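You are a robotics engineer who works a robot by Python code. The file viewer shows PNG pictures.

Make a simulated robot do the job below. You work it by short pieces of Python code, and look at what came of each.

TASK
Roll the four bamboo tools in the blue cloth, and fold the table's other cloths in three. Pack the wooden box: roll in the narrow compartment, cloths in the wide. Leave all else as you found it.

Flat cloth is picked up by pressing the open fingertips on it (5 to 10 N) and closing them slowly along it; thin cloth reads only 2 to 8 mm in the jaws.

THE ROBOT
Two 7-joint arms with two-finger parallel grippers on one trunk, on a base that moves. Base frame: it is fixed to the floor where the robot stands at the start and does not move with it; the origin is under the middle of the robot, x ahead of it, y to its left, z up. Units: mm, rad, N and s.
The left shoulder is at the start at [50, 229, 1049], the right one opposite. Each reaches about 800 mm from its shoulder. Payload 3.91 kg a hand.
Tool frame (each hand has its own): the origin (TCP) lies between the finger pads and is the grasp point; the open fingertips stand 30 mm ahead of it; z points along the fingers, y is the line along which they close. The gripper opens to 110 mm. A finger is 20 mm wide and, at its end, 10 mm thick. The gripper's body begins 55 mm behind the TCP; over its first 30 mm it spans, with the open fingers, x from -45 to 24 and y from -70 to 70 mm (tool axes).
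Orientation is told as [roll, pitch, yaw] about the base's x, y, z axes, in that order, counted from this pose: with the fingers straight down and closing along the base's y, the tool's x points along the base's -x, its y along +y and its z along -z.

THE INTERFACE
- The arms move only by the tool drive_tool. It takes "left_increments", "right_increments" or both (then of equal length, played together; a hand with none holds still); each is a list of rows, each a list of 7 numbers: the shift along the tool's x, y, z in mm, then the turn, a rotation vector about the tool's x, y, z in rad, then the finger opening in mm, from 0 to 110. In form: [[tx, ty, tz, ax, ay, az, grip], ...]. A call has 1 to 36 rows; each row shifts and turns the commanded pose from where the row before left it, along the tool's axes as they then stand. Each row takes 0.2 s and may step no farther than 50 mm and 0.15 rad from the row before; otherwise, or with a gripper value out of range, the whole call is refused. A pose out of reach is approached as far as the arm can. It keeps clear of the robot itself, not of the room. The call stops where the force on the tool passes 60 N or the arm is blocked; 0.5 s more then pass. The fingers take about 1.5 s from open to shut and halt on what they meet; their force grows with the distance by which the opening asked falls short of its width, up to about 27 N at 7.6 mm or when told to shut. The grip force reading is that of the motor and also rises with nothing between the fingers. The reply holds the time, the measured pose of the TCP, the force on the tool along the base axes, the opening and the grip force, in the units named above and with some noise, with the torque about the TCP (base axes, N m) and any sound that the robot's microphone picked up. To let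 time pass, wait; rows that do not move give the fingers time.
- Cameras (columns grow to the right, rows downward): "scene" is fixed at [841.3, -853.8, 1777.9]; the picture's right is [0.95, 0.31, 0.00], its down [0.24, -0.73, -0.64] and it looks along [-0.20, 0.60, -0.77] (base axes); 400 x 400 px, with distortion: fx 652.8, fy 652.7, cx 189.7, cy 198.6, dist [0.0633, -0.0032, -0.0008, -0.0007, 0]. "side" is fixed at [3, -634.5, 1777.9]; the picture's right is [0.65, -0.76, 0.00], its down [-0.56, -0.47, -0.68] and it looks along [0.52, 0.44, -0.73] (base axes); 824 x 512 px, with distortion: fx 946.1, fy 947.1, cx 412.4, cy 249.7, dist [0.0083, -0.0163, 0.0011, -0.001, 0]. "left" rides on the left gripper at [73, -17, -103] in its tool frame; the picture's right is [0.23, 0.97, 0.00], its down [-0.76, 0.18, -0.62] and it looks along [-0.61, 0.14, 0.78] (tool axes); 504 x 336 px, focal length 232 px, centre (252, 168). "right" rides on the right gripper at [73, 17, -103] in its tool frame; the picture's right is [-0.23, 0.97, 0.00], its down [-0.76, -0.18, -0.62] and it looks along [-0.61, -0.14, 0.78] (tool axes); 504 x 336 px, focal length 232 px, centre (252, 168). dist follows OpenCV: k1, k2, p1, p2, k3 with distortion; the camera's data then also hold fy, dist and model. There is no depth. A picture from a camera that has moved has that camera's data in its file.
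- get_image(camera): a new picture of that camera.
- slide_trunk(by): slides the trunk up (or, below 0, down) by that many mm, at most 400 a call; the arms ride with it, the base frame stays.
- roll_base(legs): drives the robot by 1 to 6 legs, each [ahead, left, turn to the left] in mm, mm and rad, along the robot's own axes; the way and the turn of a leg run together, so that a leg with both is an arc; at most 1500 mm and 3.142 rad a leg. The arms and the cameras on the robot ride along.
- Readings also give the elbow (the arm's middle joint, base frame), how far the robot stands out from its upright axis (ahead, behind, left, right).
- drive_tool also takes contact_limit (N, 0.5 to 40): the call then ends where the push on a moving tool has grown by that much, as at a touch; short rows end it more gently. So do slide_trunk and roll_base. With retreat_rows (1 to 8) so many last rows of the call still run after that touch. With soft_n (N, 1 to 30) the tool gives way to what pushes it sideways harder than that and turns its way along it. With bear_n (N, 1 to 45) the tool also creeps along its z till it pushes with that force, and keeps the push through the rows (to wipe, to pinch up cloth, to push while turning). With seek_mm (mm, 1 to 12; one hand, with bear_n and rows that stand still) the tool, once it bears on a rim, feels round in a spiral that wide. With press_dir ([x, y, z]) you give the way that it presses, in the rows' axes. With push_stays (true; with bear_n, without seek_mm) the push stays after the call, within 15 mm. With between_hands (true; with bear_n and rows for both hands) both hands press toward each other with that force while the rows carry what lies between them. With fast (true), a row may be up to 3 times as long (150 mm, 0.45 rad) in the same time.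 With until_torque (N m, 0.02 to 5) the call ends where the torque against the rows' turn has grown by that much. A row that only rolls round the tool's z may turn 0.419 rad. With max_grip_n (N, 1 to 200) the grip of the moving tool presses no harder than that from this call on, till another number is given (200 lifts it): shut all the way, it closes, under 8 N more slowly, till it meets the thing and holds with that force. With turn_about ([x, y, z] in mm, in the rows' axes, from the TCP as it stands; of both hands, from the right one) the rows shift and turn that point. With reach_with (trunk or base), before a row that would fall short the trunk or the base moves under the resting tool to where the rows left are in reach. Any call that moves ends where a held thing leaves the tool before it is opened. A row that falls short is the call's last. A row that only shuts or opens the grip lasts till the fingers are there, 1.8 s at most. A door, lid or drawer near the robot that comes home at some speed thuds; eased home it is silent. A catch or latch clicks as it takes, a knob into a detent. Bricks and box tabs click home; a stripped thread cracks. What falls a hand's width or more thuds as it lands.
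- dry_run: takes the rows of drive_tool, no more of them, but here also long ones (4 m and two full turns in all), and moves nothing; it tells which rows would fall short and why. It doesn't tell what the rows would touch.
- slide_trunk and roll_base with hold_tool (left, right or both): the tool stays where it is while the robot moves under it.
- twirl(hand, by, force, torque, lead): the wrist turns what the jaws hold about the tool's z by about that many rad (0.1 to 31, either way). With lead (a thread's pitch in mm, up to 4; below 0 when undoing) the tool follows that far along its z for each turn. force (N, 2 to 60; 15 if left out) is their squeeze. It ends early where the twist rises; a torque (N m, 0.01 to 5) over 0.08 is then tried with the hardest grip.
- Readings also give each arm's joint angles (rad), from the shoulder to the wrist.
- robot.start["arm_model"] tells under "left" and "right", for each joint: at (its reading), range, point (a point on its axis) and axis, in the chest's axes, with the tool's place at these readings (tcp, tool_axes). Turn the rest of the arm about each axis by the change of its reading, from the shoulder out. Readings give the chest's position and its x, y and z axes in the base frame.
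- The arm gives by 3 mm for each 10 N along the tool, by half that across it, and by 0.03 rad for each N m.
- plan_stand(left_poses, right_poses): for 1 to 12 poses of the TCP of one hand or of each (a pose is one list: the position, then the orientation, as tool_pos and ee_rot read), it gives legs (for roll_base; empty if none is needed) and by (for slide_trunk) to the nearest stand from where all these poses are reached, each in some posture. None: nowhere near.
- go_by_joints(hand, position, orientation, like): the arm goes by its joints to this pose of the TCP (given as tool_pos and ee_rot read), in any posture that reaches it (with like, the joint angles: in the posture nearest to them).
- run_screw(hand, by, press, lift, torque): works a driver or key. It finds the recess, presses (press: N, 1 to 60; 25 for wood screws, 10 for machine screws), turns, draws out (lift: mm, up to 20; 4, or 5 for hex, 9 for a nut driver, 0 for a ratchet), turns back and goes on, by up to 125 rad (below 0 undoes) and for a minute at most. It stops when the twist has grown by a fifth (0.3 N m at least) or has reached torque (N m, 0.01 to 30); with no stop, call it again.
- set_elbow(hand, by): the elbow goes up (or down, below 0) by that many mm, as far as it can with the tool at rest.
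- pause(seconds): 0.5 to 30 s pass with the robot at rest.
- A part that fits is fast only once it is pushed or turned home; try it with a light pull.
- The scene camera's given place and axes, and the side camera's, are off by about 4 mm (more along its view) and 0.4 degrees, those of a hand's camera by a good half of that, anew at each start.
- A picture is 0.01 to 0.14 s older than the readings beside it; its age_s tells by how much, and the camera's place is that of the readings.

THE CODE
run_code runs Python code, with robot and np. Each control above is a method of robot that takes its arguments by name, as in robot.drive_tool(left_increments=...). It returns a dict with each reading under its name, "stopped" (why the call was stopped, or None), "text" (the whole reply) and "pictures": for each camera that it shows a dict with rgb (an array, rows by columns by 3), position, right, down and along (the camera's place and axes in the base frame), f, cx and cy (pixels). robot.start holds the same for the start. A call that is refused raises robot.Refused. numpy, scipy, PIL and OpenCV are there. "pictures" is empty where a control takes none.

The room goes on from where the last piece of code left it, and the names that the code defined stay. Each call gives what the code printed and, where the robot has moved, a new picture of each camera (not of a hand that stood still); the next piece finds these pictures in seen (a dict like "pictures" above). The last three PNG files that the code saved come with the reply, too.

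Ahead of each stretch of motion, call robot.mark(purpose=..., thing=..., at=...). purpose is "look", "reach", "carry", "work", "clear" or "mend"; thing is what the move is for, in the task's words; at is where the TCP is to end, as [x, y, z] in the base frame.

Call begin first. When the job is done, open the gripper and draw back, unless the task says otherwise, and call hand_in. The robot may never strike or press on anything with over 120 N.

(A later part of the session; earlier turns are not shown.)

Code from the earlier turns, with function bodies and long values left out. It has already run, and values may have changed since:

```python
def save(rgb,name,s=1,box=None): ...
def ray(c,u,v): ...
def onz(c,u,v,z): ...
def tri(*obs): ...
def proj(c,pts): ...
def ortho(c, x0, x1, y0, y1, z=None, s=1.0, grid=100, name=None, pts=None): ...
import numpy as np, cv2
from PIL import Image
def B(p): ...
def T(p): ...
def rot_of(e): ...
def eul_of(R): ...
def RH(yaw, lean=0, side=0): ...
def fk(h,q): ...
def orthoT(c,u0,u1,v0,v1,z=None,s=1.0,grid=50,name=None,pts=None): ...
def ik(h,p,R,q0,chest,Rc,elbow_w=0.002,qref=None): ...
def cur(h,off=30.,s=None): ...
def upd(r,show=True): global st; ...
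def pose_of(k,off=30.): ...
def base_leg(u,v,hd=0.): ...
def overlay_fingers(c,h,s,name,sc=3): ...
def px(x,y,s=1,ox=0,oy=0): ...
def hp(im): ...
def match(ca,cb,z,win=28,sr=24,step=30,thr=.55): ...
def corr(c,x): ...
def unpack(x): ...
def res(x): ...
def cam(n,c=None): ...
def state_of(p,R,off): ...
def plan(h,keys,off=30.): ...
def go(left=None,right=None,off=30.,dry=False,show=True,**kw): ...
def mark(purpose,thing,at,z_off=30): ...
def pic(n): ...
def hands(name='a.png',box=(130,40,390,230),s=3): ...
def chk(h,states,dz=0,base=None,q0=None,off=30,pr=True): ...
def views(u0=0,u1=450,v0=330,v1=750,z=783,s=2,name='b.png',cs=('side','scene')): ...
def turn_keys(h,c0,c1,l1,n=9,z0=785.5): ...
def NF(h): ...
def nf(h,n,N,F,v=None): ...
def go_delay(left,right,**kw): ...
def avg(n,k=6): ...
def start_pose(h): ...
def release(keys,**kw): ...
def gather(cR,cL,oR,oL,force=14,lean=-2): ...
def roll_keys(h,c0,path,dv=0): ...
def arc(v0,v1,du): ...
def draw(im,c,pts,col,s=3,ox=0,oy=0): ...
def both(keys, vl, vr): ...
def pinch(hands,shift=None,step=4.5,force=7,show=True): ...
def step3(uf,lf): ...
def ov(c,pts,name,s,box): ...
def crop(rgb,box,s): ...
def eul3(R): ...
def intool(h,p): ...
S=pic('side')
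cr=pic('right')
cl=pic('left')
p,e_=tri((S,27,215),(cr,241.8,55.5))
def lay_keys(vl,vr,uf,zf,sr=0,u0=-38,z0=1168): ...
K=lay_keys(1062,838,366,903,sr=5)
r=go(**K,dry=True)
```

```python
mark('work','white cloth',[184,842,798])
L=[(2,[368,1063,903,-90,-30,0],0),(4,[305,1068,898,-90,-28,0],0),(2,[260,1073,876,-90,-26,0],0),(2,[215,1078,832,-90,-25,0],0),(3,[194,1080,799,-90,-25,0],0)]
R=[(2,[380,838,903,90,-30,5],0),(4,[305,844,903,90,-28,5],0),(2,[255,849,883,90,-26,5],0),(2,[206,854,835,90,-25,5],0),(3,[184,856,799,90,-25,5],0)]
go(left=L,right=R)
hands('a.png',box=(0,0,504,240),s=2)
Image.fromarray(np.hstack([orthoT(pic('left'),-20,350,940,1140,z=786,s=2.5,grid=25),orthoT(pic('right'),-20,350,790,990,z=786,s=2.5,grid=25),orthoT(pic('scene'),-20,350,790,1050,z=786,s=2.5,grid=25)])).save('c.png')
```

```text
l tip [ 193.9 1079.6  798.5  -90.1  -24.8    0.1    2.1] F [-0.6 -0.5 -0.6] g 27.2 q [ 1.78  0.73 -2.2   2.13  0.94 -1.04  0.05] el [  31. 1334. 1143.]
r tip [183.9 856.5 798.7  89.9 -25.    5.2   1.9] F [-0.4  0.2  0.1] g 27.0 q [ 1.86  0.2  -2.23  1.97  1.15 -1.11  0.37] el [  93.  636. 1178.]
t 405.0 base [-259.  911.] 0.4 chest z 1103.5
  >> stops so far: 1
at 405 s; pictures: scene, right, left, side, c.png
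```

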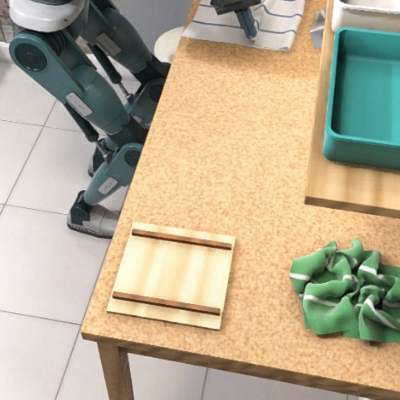

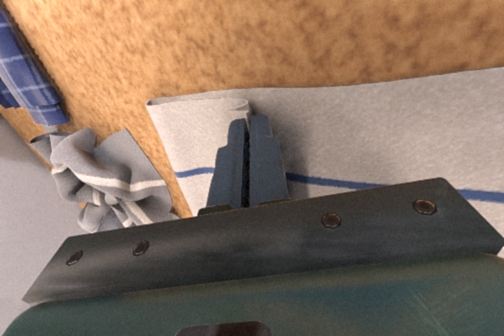

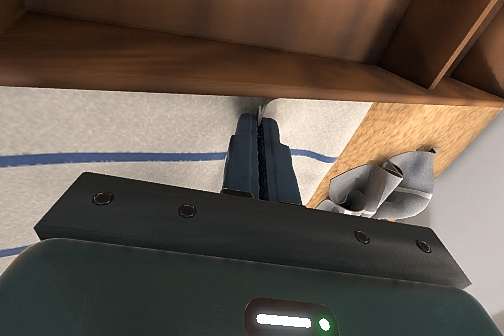

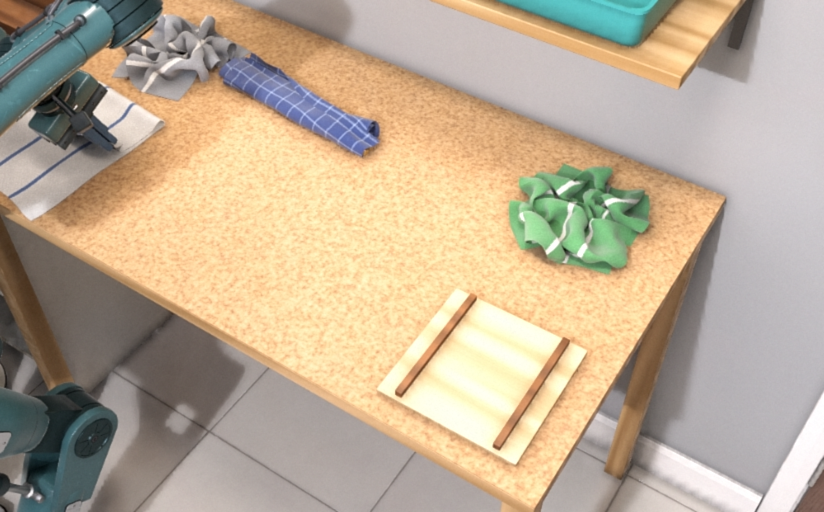

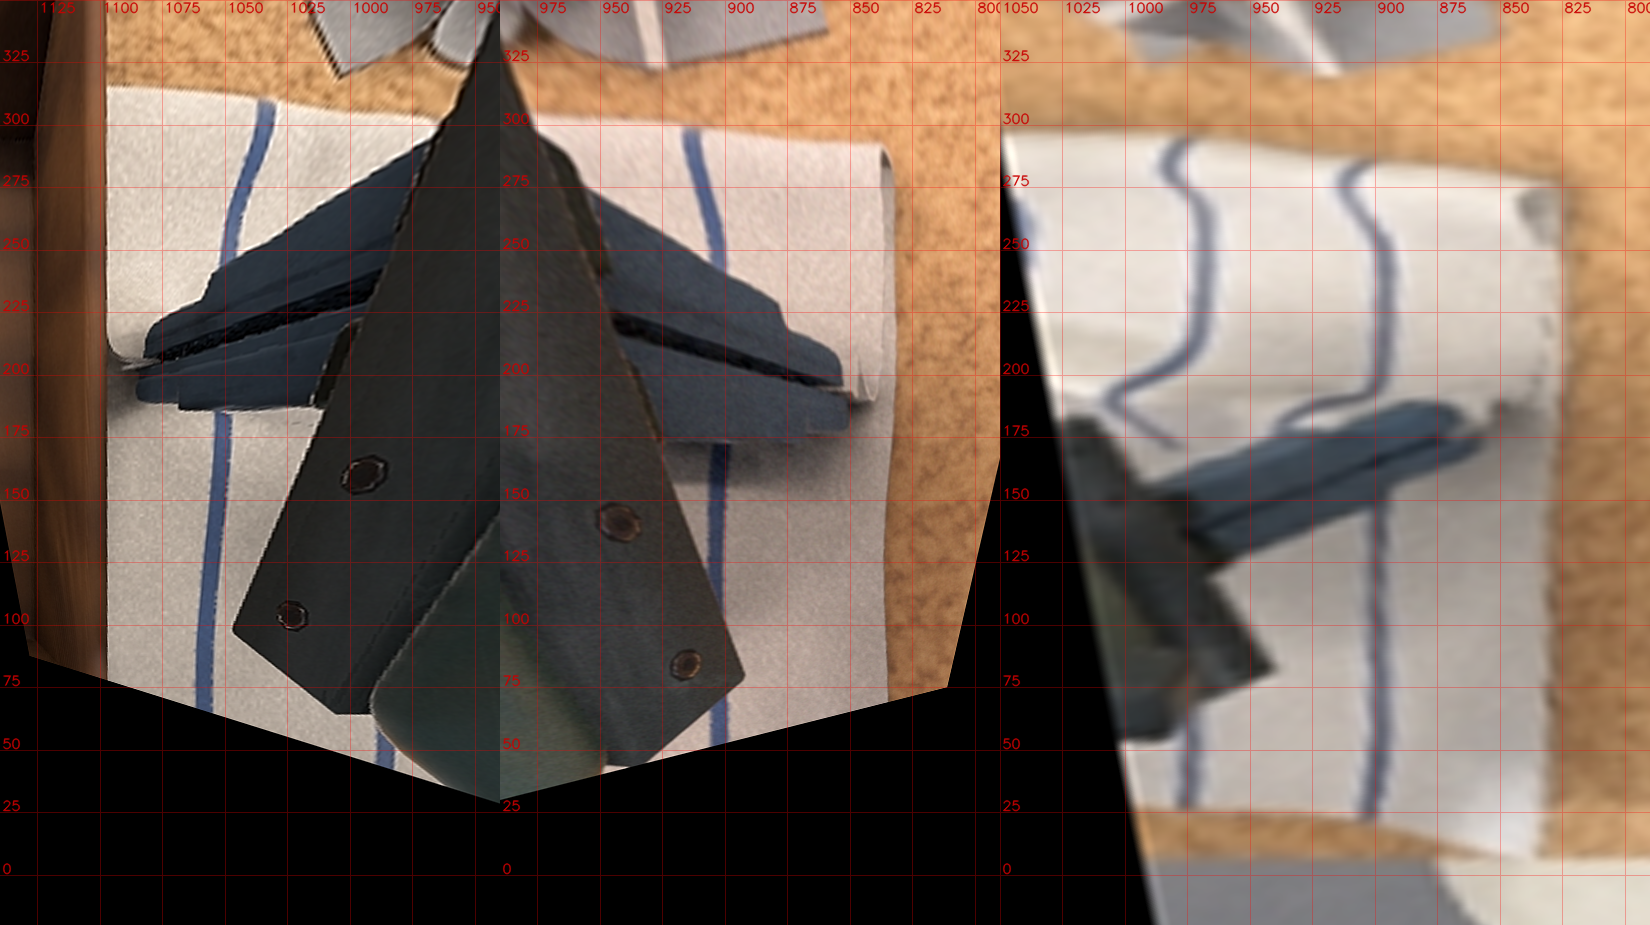

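```python
mark('reach','white cloth',[28,858,805])
r=release(dict(left=[(3,[190,1080,797,-90,-20,0],24),(3,[150,1081,797,-90,-8,0],28),(3,[85,1083,814,-90,-2,0],36),(3,[48,1084,806,-90,0,0],36)],
               right=[(3,[180,856,797,90,-20,3],24),(3,[140,856,797,90,-8,0],28),(3,[68,857,814,90,-2,0],36),(3,[26,858,806,90,0,0],36)]))
hands('a.png',box=(0,0,504,240),s=2)
Image.fromarray(np.hstack([orthoT(pic('left'),-20,350,940,1140,z=784,s=2.5,grid=25),orthoT(pic('right'),-20,350,790,990,z=784,s=2.5,grid=25),orthoT(pic('scene'),-20,350,790,1050,z=784,s=2.5,grid=25)])).save('c.png')
```

```text
l tip [  48.6 1084.1  806.1  -90.    -0.2    0.2   36.3] F [-0.1 -0.2  0.3] g 0.1 q [ 1.84  0.82 -2.19  2.35  1.4  -1.14 -0.06] el [  11. 1355. 1153.]
r tip [ 26.2 858.3 806.1  89.9  -0.3   0.1  36.3] F [-0.5  0.4 -0.5] g 0.0 q [ 1.86  0.29 -2.12  2.24  1.5  -1.04  0.32] el [  87.  608. 1179.]
t 408.1 base [-259.  911.] 0.4 chest z 1104.2
  >> stops so far: 1
at 408 s; pictures: scene, right, left, side, c.png
```

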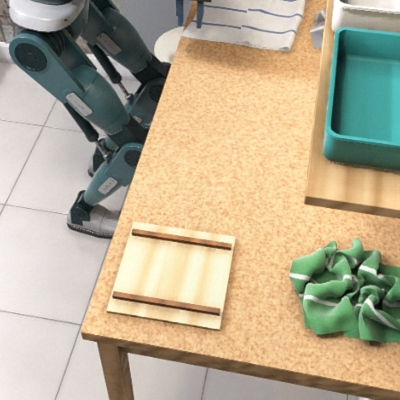

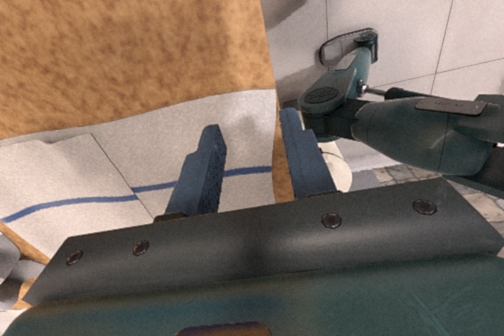

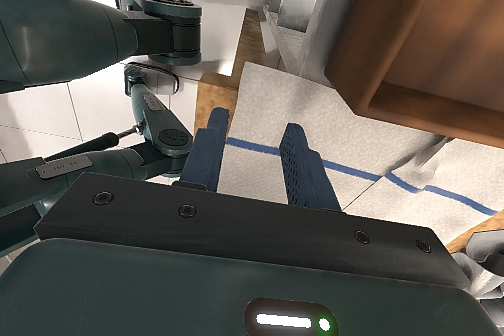

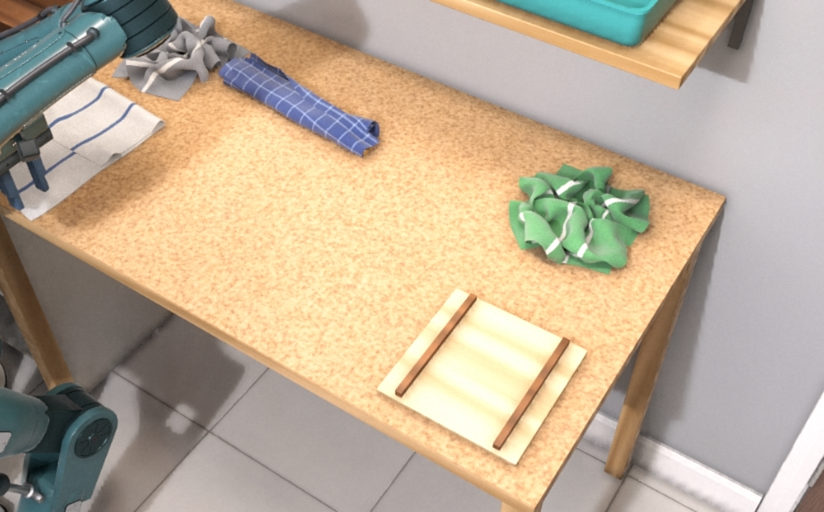

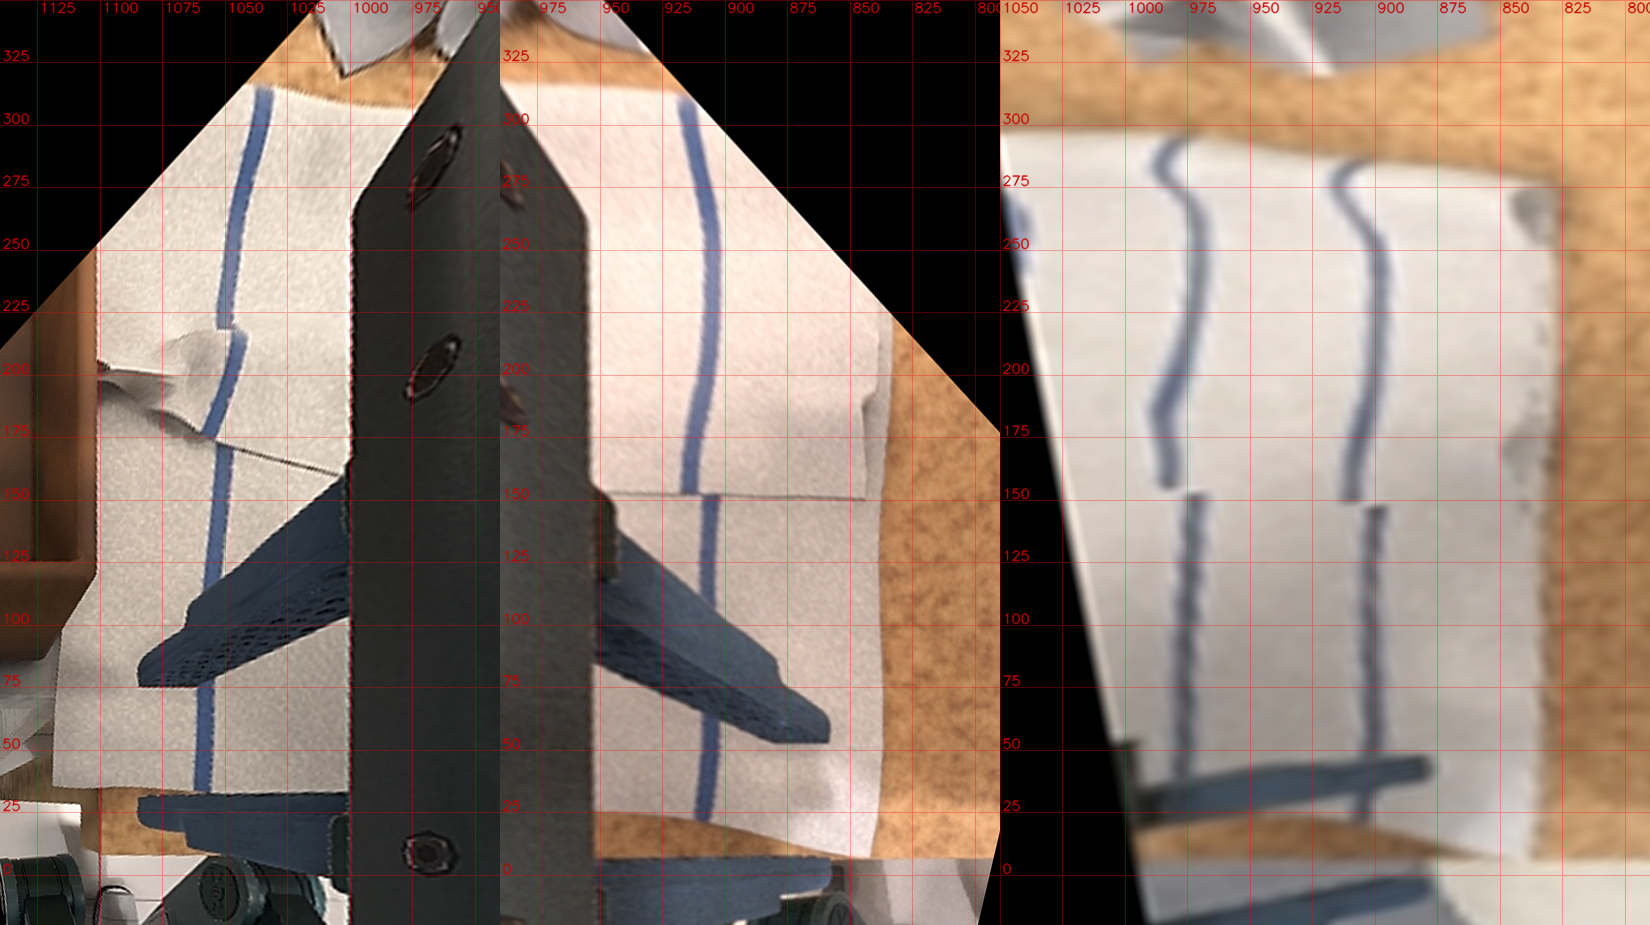

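```python
go(left=[(3,[48,1084,791,-90,0,0],36)],right=[(3,[25,858,791,90,0,0],36)],show=False)
go(left=[(1,[48,1084,786,-90,0,0],36),(2,None,36)],right=[(1,[25,858,786,90,0,0],36),(2,None,36)],bear_n=7,show=False)
pinch(['left','right'],shift={'left':(13,0),'right':(13,0)})
hands('a.png')
```

```text
l tip [  59.5 1083.8  782.6  -90.    -0.3    0.     2.5] F [-1.9  0.6  7.8] g 25.6 q [ 1.78  0.79 -2.21  2.29  1.35 -1.11 -0.07] el [  20. 1349. 1139.]
r tip [ 36.8 858.2 782.   90.2   0.1  -0.1   2.5] F [-2.6  0.5  6.2] g 24.7 q [ 1.8   0.29 -2.16  2.18  1.45 -1.02  0.28] el [  91.  608. 1161.]
t 412.7 base [-259.  911.] 0.4 chest z 1104.4
  >> stops so far: 1
at 413 s; pictures: scene, right, left, side, a.png
```

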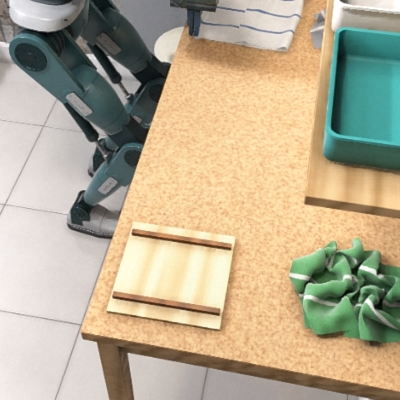

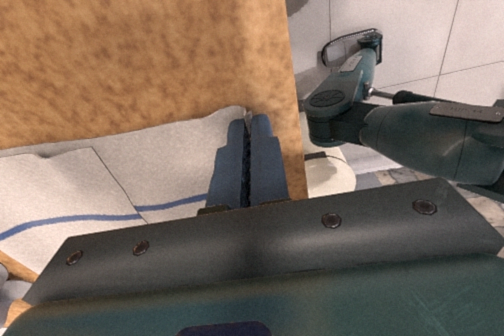

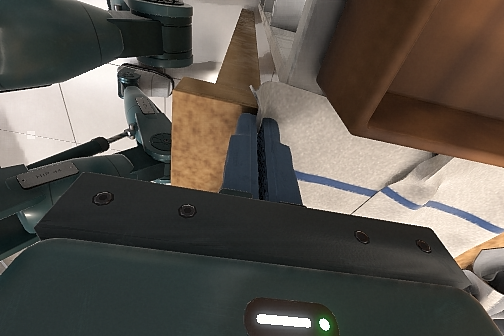

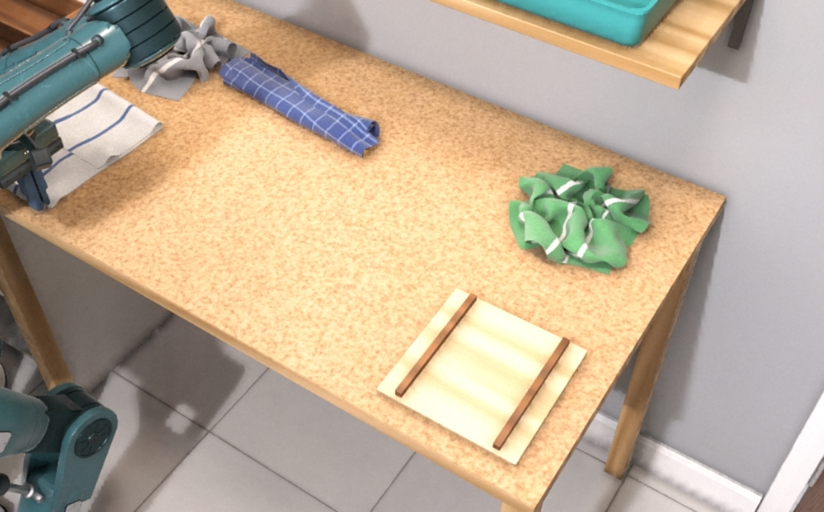

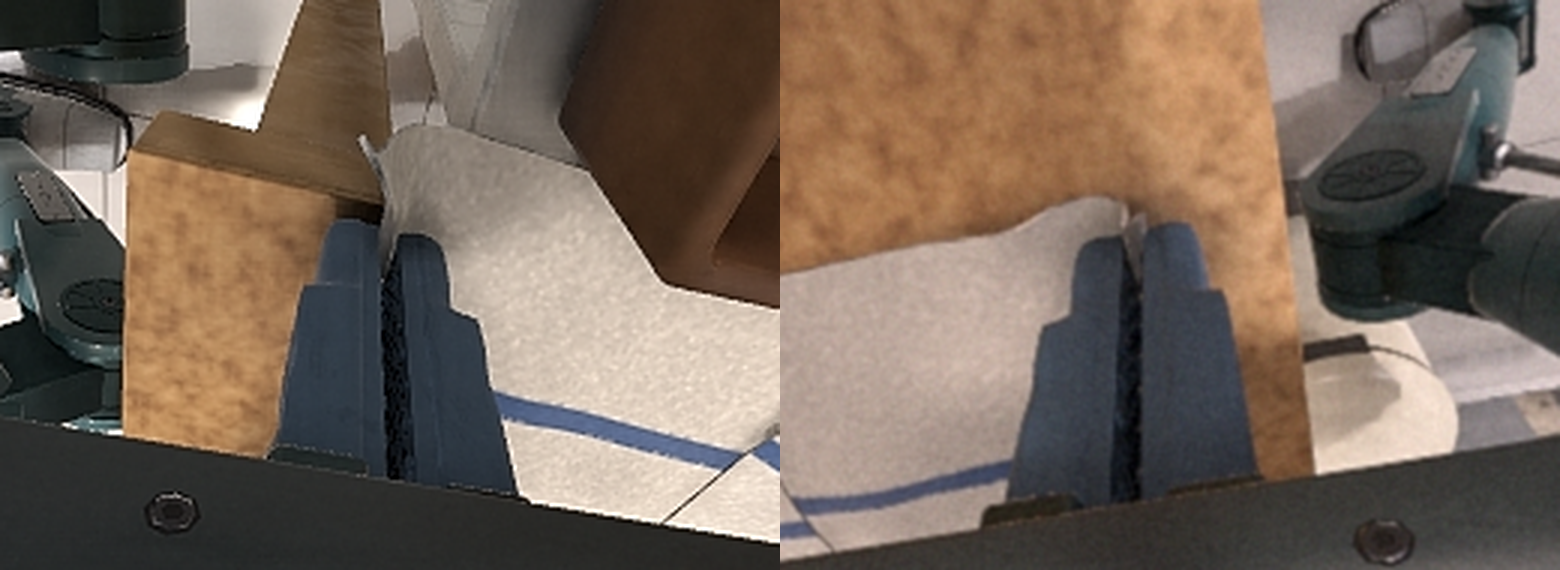

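```python
def fold2(tl,tr,el,er,dvl=0,dvr=0,lean=10,zend=800):
    K={}
    for h,t,e_,dv,y in (('left',tl,el,dvl,-90),('right',tr,er,dvr,90)):
        c=(t[0]+e_)/2+2;r=c-t[0];ks=[]
        for n,a,k,f in ((2,35,.93,.15),(2,70,.86,.35),(2,110,.86,.6),(2,145,.92,.85)):
            ks.append((n,[c-k*r*np.cos(np.radians(a)),t[1]+dv*f,786+k*r*np.sin(np.radians(a)),y,lean*f,0],0))
        ks.append((3,[e_,t[1]+dv,zend,y,lean,0],0));K[h]=ks
    return K
K=fold2(cur('left'),cur('right'),264,246,-8,-5)
r=go(**K,dry=True)
if 'every row' in r['text']:
    mark('work','white cloth',[246,853,800])
    go(**K)
    Image.fromarray(np.hstack([orthoT(pic('left'),80,380,940,1140,z=790,s=2.5,grid=25),orthoT(pic('right'),80,380,790,990,z=790,s=2.5,grid=25),orthoT(pic('scene'),80,380,790,1050,z=790,s=2.5,grid=25)])).save('c.png')
```

```text
11 rows, max step 40.5 0.024
every row is in reach
l tip [ 265.4 1076.4  800.4  -90.1   10.     0.2    2.5] F [-0.7 -0.   0.1] g 24.9 q [ 1.66  0.44 -2.02  1.24  1.91 -1.34 -0.87] el [  82. 1253. 1118.]
r tip [246.8 852.1 800.   90.1  10.    0.2   2.5] F [-0.4 -0.1 -0.5] g 24.8 q [ 1.65  0.2  -2.01  1.2   1.95 -1.32 -0.68] el [ 102.  637. 1118.]
t 415.6 base [-259.  911.] 0.4 chest z 1102.3
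  >> stops so far: 1
at 416 s; pictures: scene, right, left, side, c.png
```

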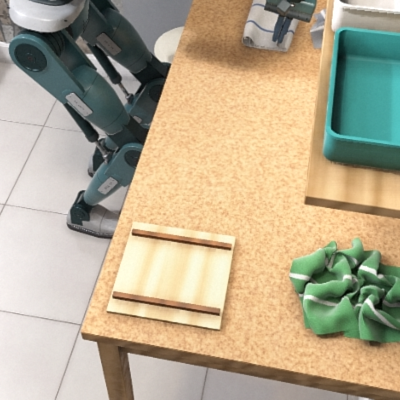

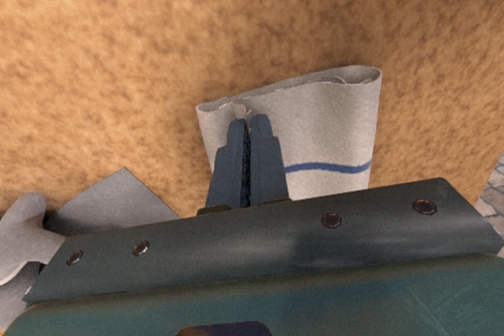

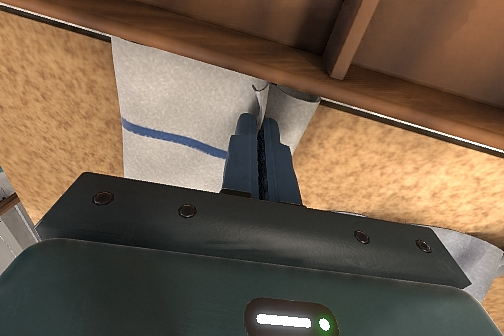

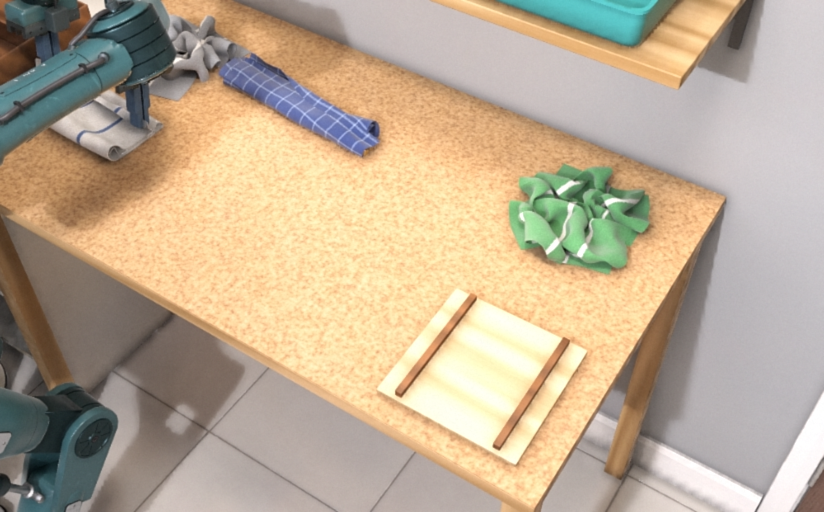

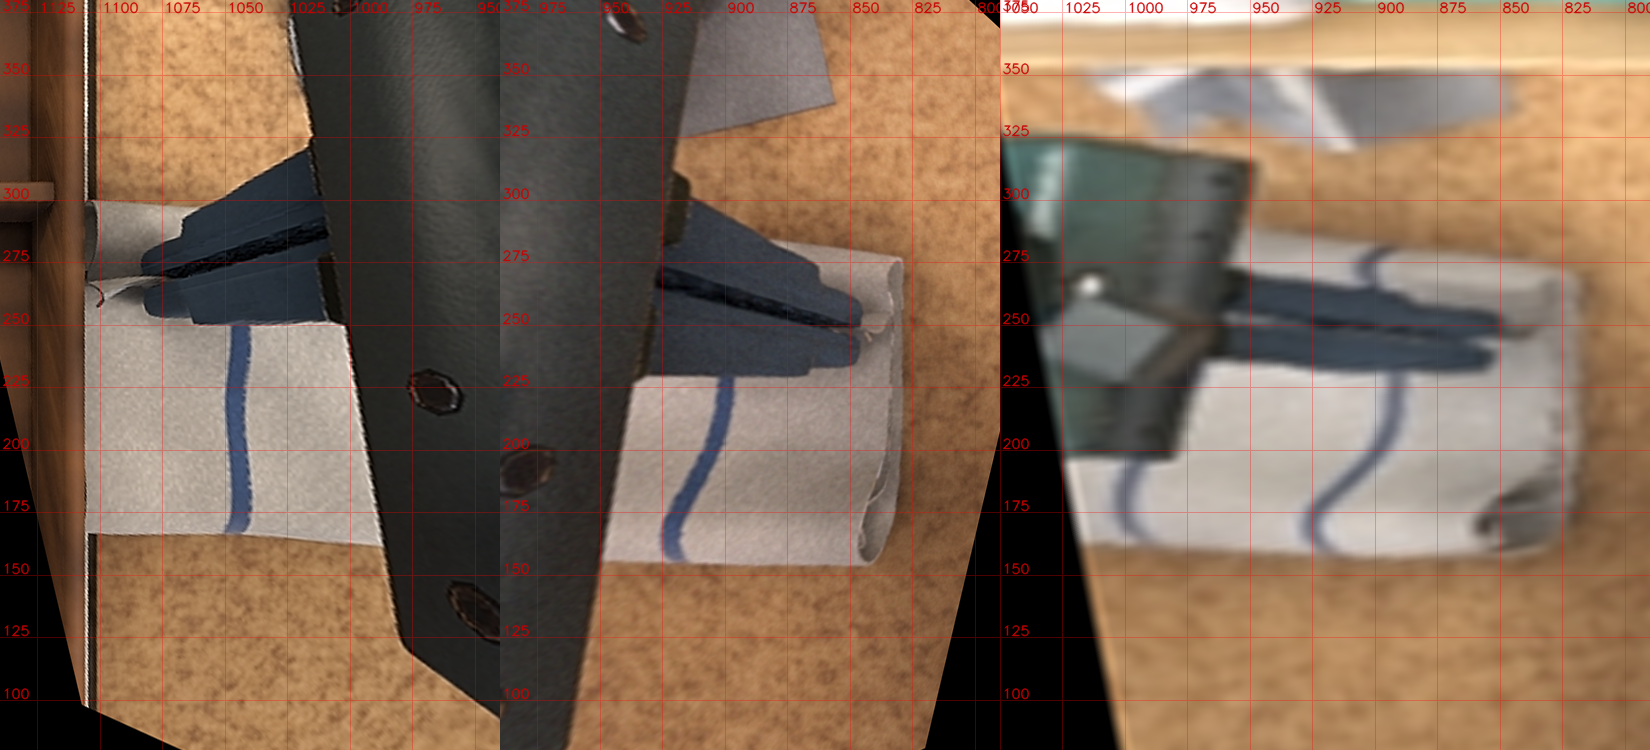

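```python
go(left=[(2,[261,1076,798,-90,10,0],0)],right=[(2,[235,852,797,90,10,0],0)],show=False)
mark('clear','white cloth',[290,852,830])
r=release(dict(left=[(3,[265,1076,798,-90,8,0],24),(3,[300,1076,800,-90,2,0],24),(3,[318,1060,835,-85,0,3],34)],
               right=[(3,[239,852,797,90,8,0],24),(3,[276,852,799,90,2,0],24),(3,[305,860,832,93,0,-3],34)]))
Image.fromarray(np.hstack([orthoT(pic('left'),120,450,900,1140,z=784,s=2.5,grid=25),orthoT(pic('right'),120,450,790,1030,z=784,s=2.5,grid=25),orthoT(pic('scene'),120,450,790,1050,z=784,s=2.5,grid=25)])).save('c.png')
```

```text
l tip [ 317.9 1058.9  834.5  -84.9    0.     2.7   34.2] F [-0.4 -0.1 -0.1] g 0.0 q [ 1.69  0.4  -1.98  1.17  1.86 -1.26 -0.79] el [  85. 1242. 1132.]
r tip [305.4 859.5 831.5  92.8   0.   -3.2  33.6] F [-0.5  0.2 -0.8] g 0.1 q [ 1.68  0.19 -1.96  1.1   1.88 -1.25 -0.77] el [ 101.  640. 1129.]
t 418.7 base [-259.  911.] 0.4 chest z 1103.7
  >> stops so far: 1
at 419 s; pictures: scene, right, left, side, c.png
```

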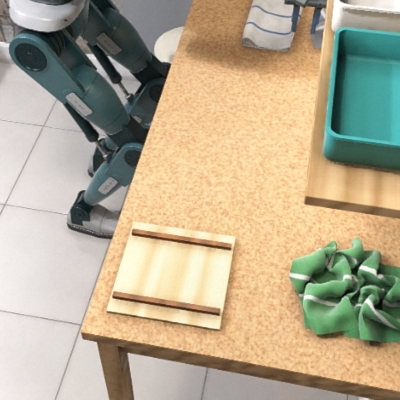

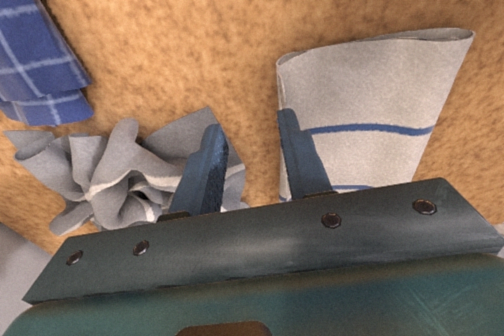

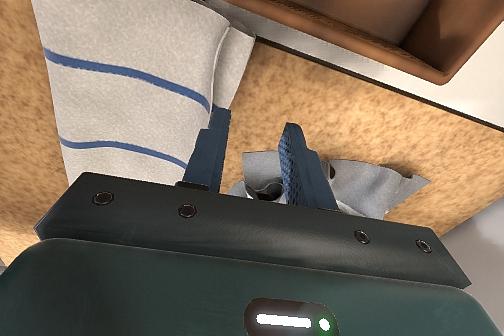

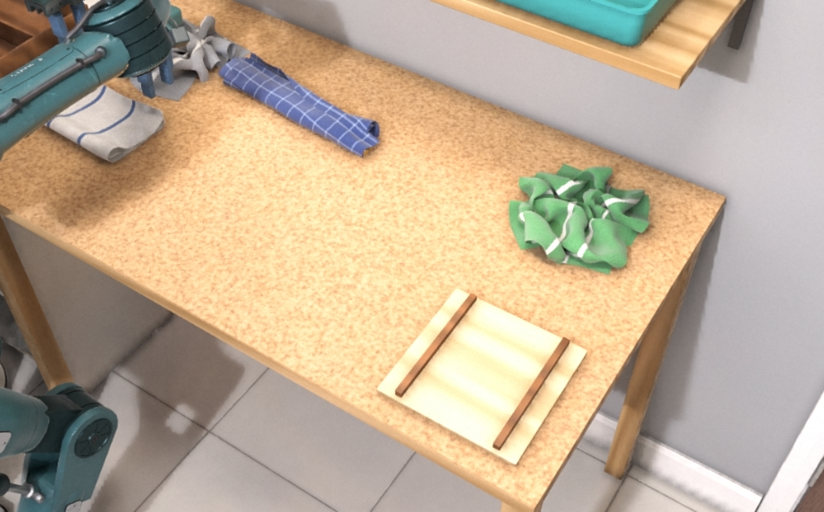

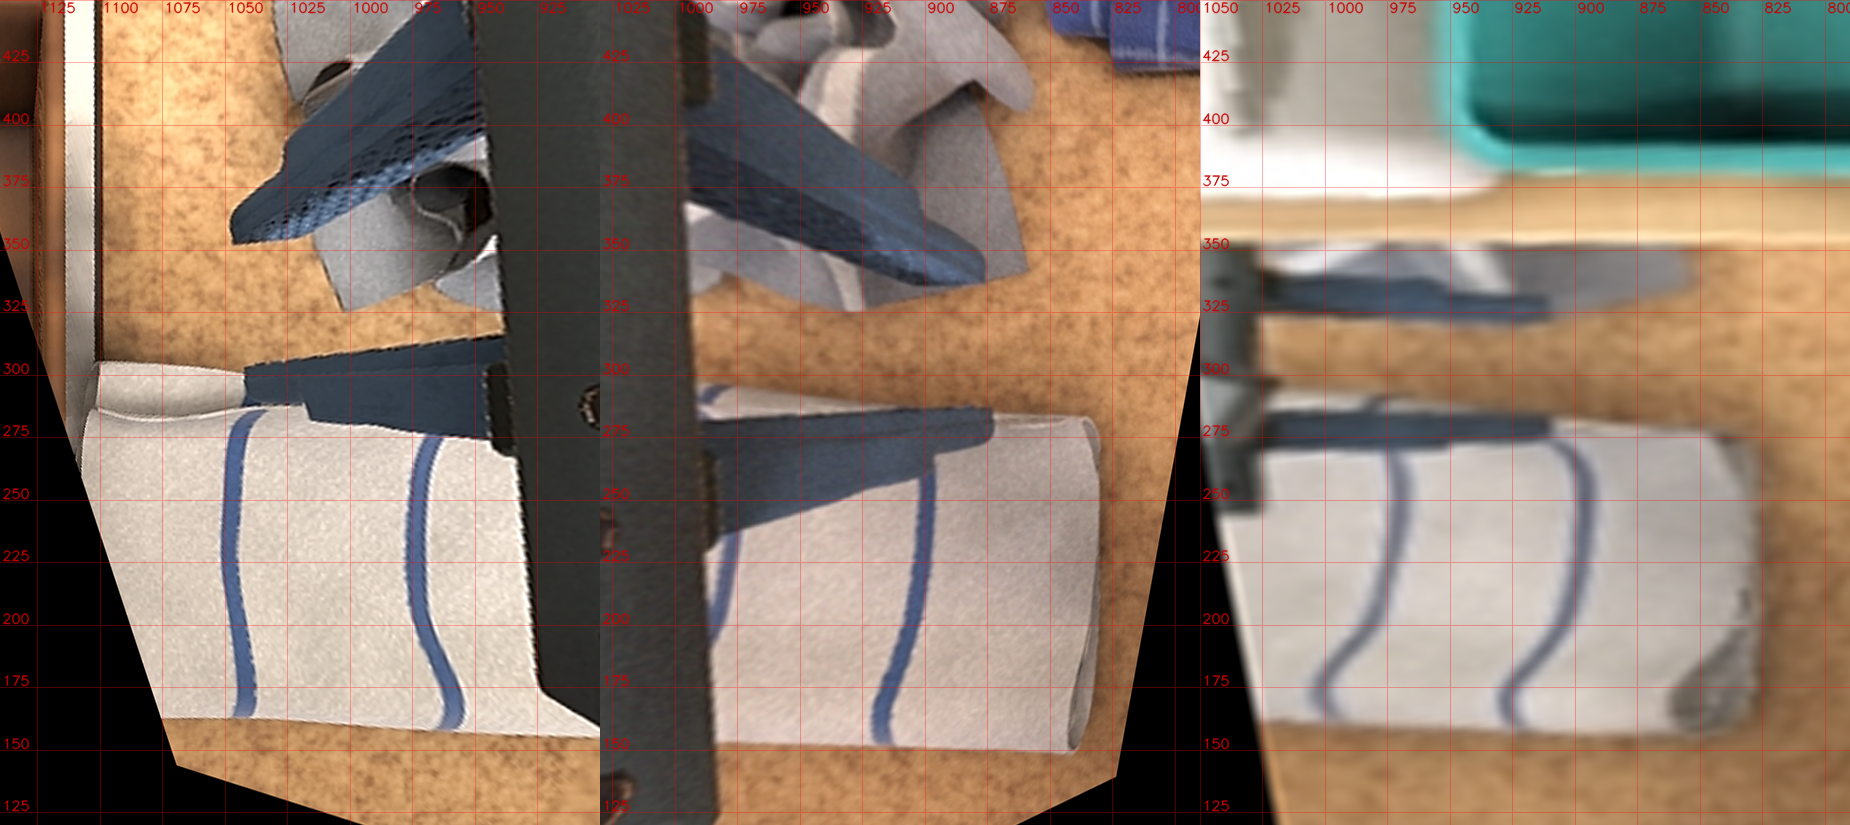

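```python
for sl,sr in ((4,-8),(6,-10)):
    K=dict(left=[(4,[343,993,815,-68,0,sl],36),(3,[343,991,781,-68,0,sl],36),(2,[356,996,781,-68,0,sl],36)],right=[(4,[348,881,812,102,0,sr],36),(3,[348,881,781,102,0,sr],36),(2,[361,884,781,102,0,sr],36)])
    go(**K,dry=True)
    for h in K: chk(h,[K[h][-1][1]])
```

```text
9 rows, max step 24.8 0.102
every row is in reach
l [356, 996, 781, -68, 0, 4] [ 1.52  0.1  -1.96  0.71  1.91 -1.24 -0.63] err 0.0 0.0 el [ 103. 1152. 1081.]
r [361, 884, 781, 102, 0, -8] [ 1.47 -0.06 -1.9   0.49  1.93 -1.26 -1.27] err 0.1 0.0 el [ 101.  718. 1066.]
9 rows, max step 24.4 0.104
every row is in reach
l [356, 996, 781, -68, 0, 6] [ 1.52  0.12 -1.95  0.73  1.92 -1.23 -0.64] err 0.0 0.0 el [ 103. 1159. 1080.]
r [361, 884, 781, 102, 0, -10] [ 1.47 -0.03 -1.88  0.53  1.94 -1.24 -1.27] err 0.1 0.0 el [ 102.  710. 1066.]
at 419 s; pictures: scene, side
```

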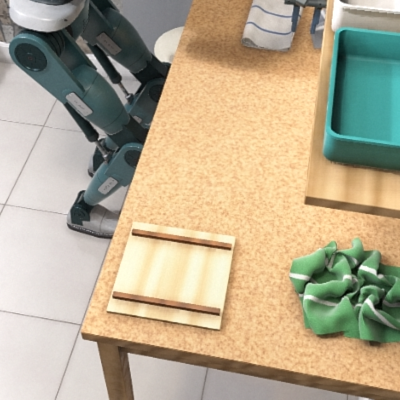

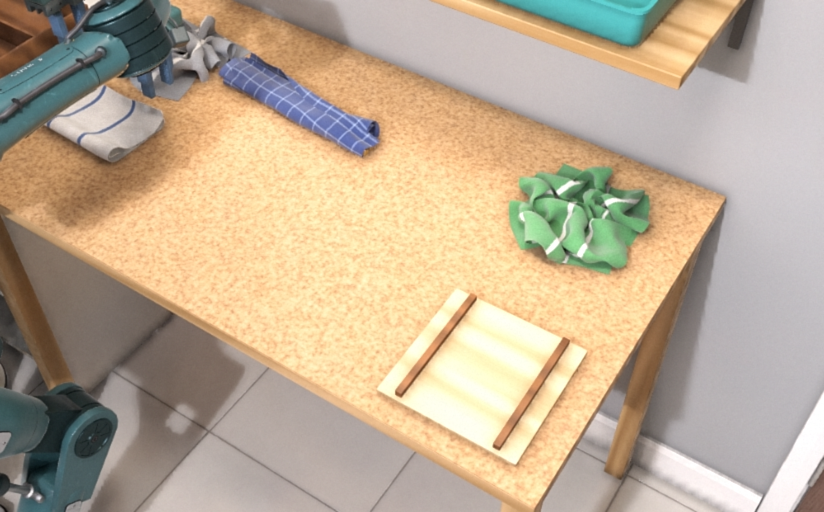

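```python
mark('reach','gray cloth',[348,881,795])
go(left=[(4,[338,997,822,-70,0,3],35),(2,[341,992,803,-68,0,3],35)],right=[(4,[346,878,815,101,0,-6],36),(2,[349,880,800,102,0,-6],36)])
hands('a.png')
Image.fromarray(np.hstack([orthoT(pic('left'),280,420,920,1060,z=783,s=5,grid=25),orthoT(pic('right'),280,420,820,960,z=783,s=5,grid=25)])).save('c.png')
```

```text
l tip [341.6 991.9 802.6 -68.   -0.    2.8  34.2] F [-0.4  0.2 -0.1] g 0.1 q [ 1.59  0.15 -1.98  0.86  1.89 -1.25 -0.53] el [ 103. 1166. 1103.]
r tip [349.7 880.2 799.5 101.8   0.2  -6.2  36.5] F [-0.7  0.1 -0.3] g 0.1 q [ 1.52  0.01 -1.89  0.67  1.89 -1.28 -1.16] el [ 104.  696. 1084.]
t 420.4 base [-259.  911.] 0.4 chest z 1104.8
  >> stops so far: 1
at 420 s; pictures: scene, right, left, side, a.png, c.png
```

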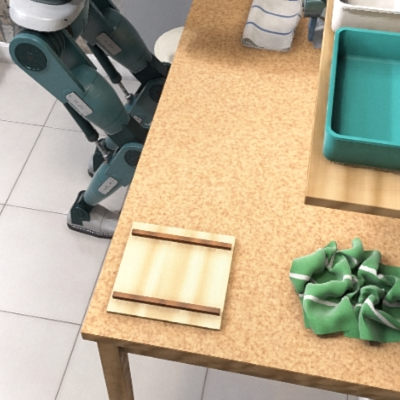

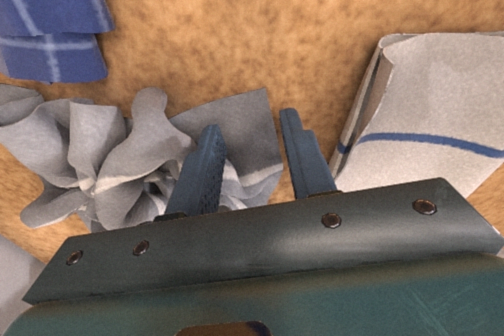

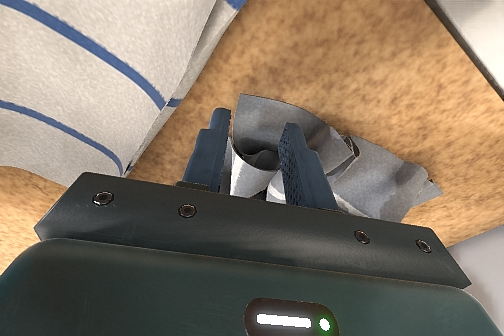

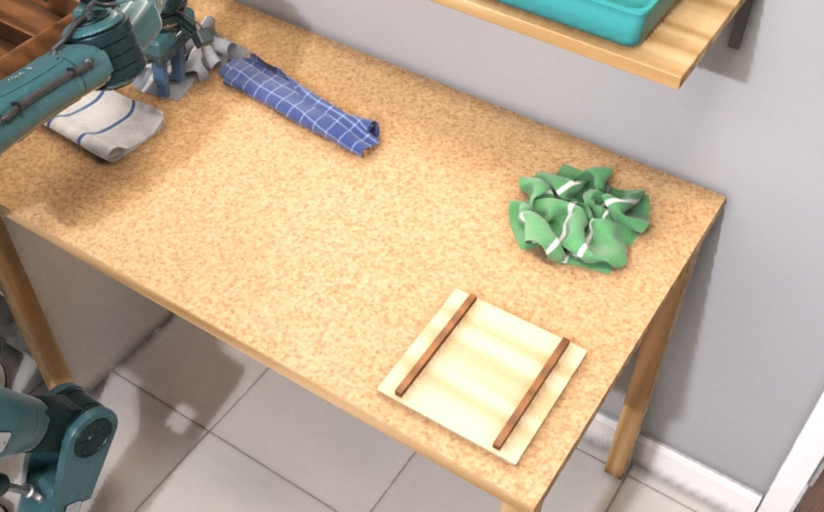

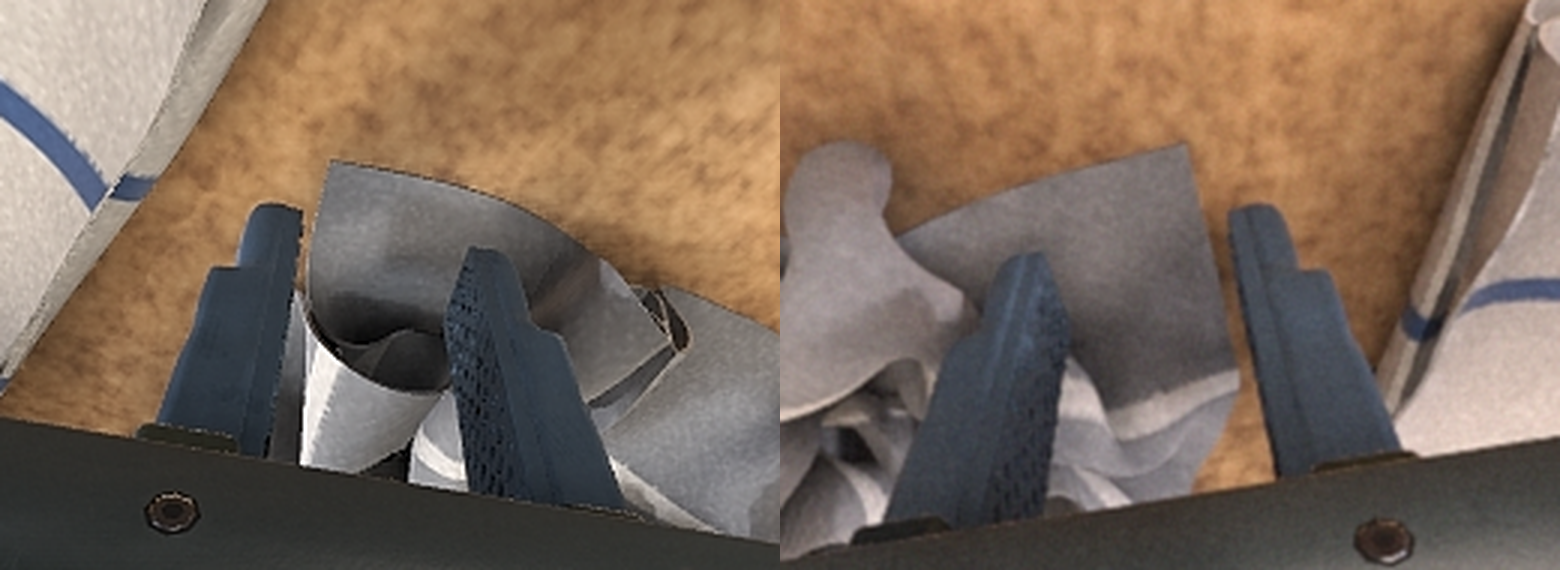

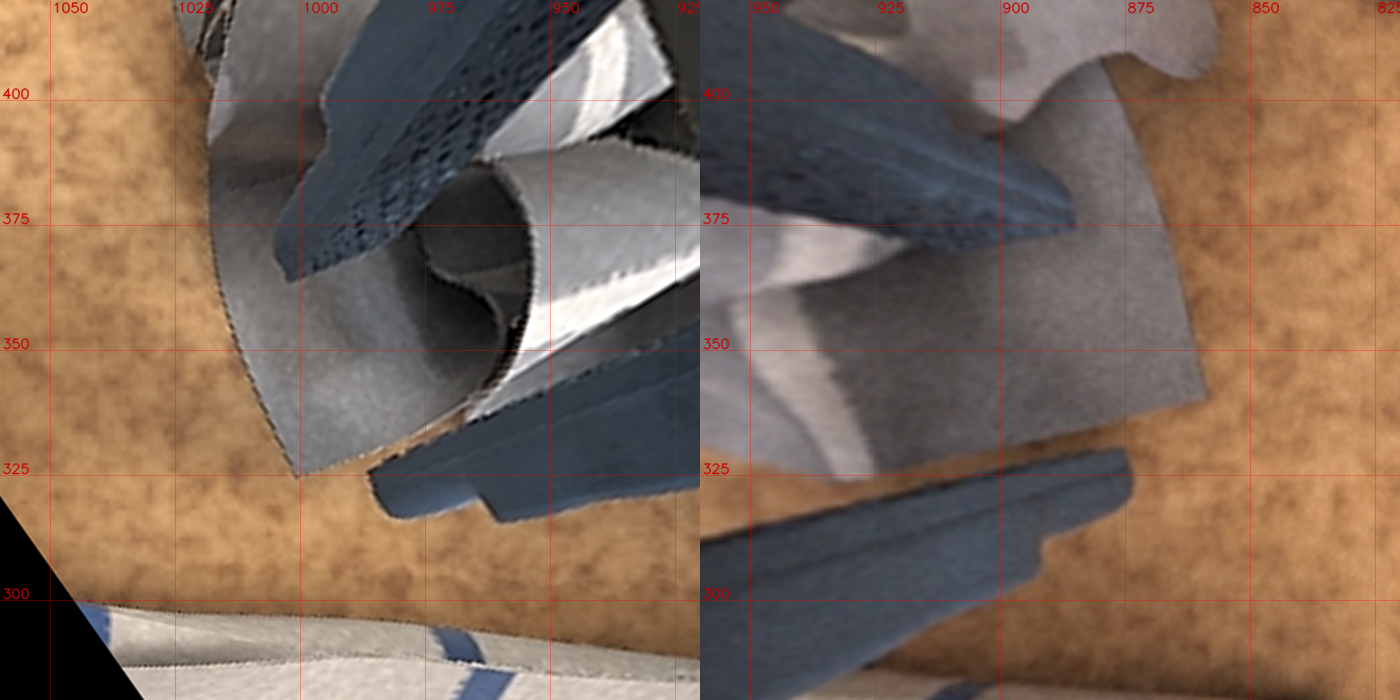

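```python
go(left=[(2,[341,992,791,-68,0,3],35)],right=[(2,[350,880,791,102,0,-6],36)],show=False)
go(left=[(1,[341,992,786,-68,0,3],35),(2,None,35)],right=[(1,[350,880,786.5,102,0,-6],36),(2,None,36)],bear_n=7,show=False)
pinch(['left','right'],shift={'left':(4,1.6),'right':(4,1)})
hands('a.png')
```

```text
l tip [346.  993.8 783.8 -67.6  -0.4   2.9   2.3] F [0.3 0.6 8.2] g 20.6 q [ 1.54  0.13 -1.96  0.81  1.87 -1.23 -0.55] el [ 102. 1161. 1087.]
r tip [354.9 881.6 786.  102.2  -0.4  -5.7   2.5] F [0.2 0.5 6.3] g 24.7 q [ 1.48 -0.04 -1.88  0.57  1.87 -1.27 -1.21] el [ 102.  711. 1071.]
t 430.5 base [-259.  911.] 0.4 chest z 1104.6
  >> stops so far: 1
at 431 s; pictures: scene, right, left, side, a.png
```

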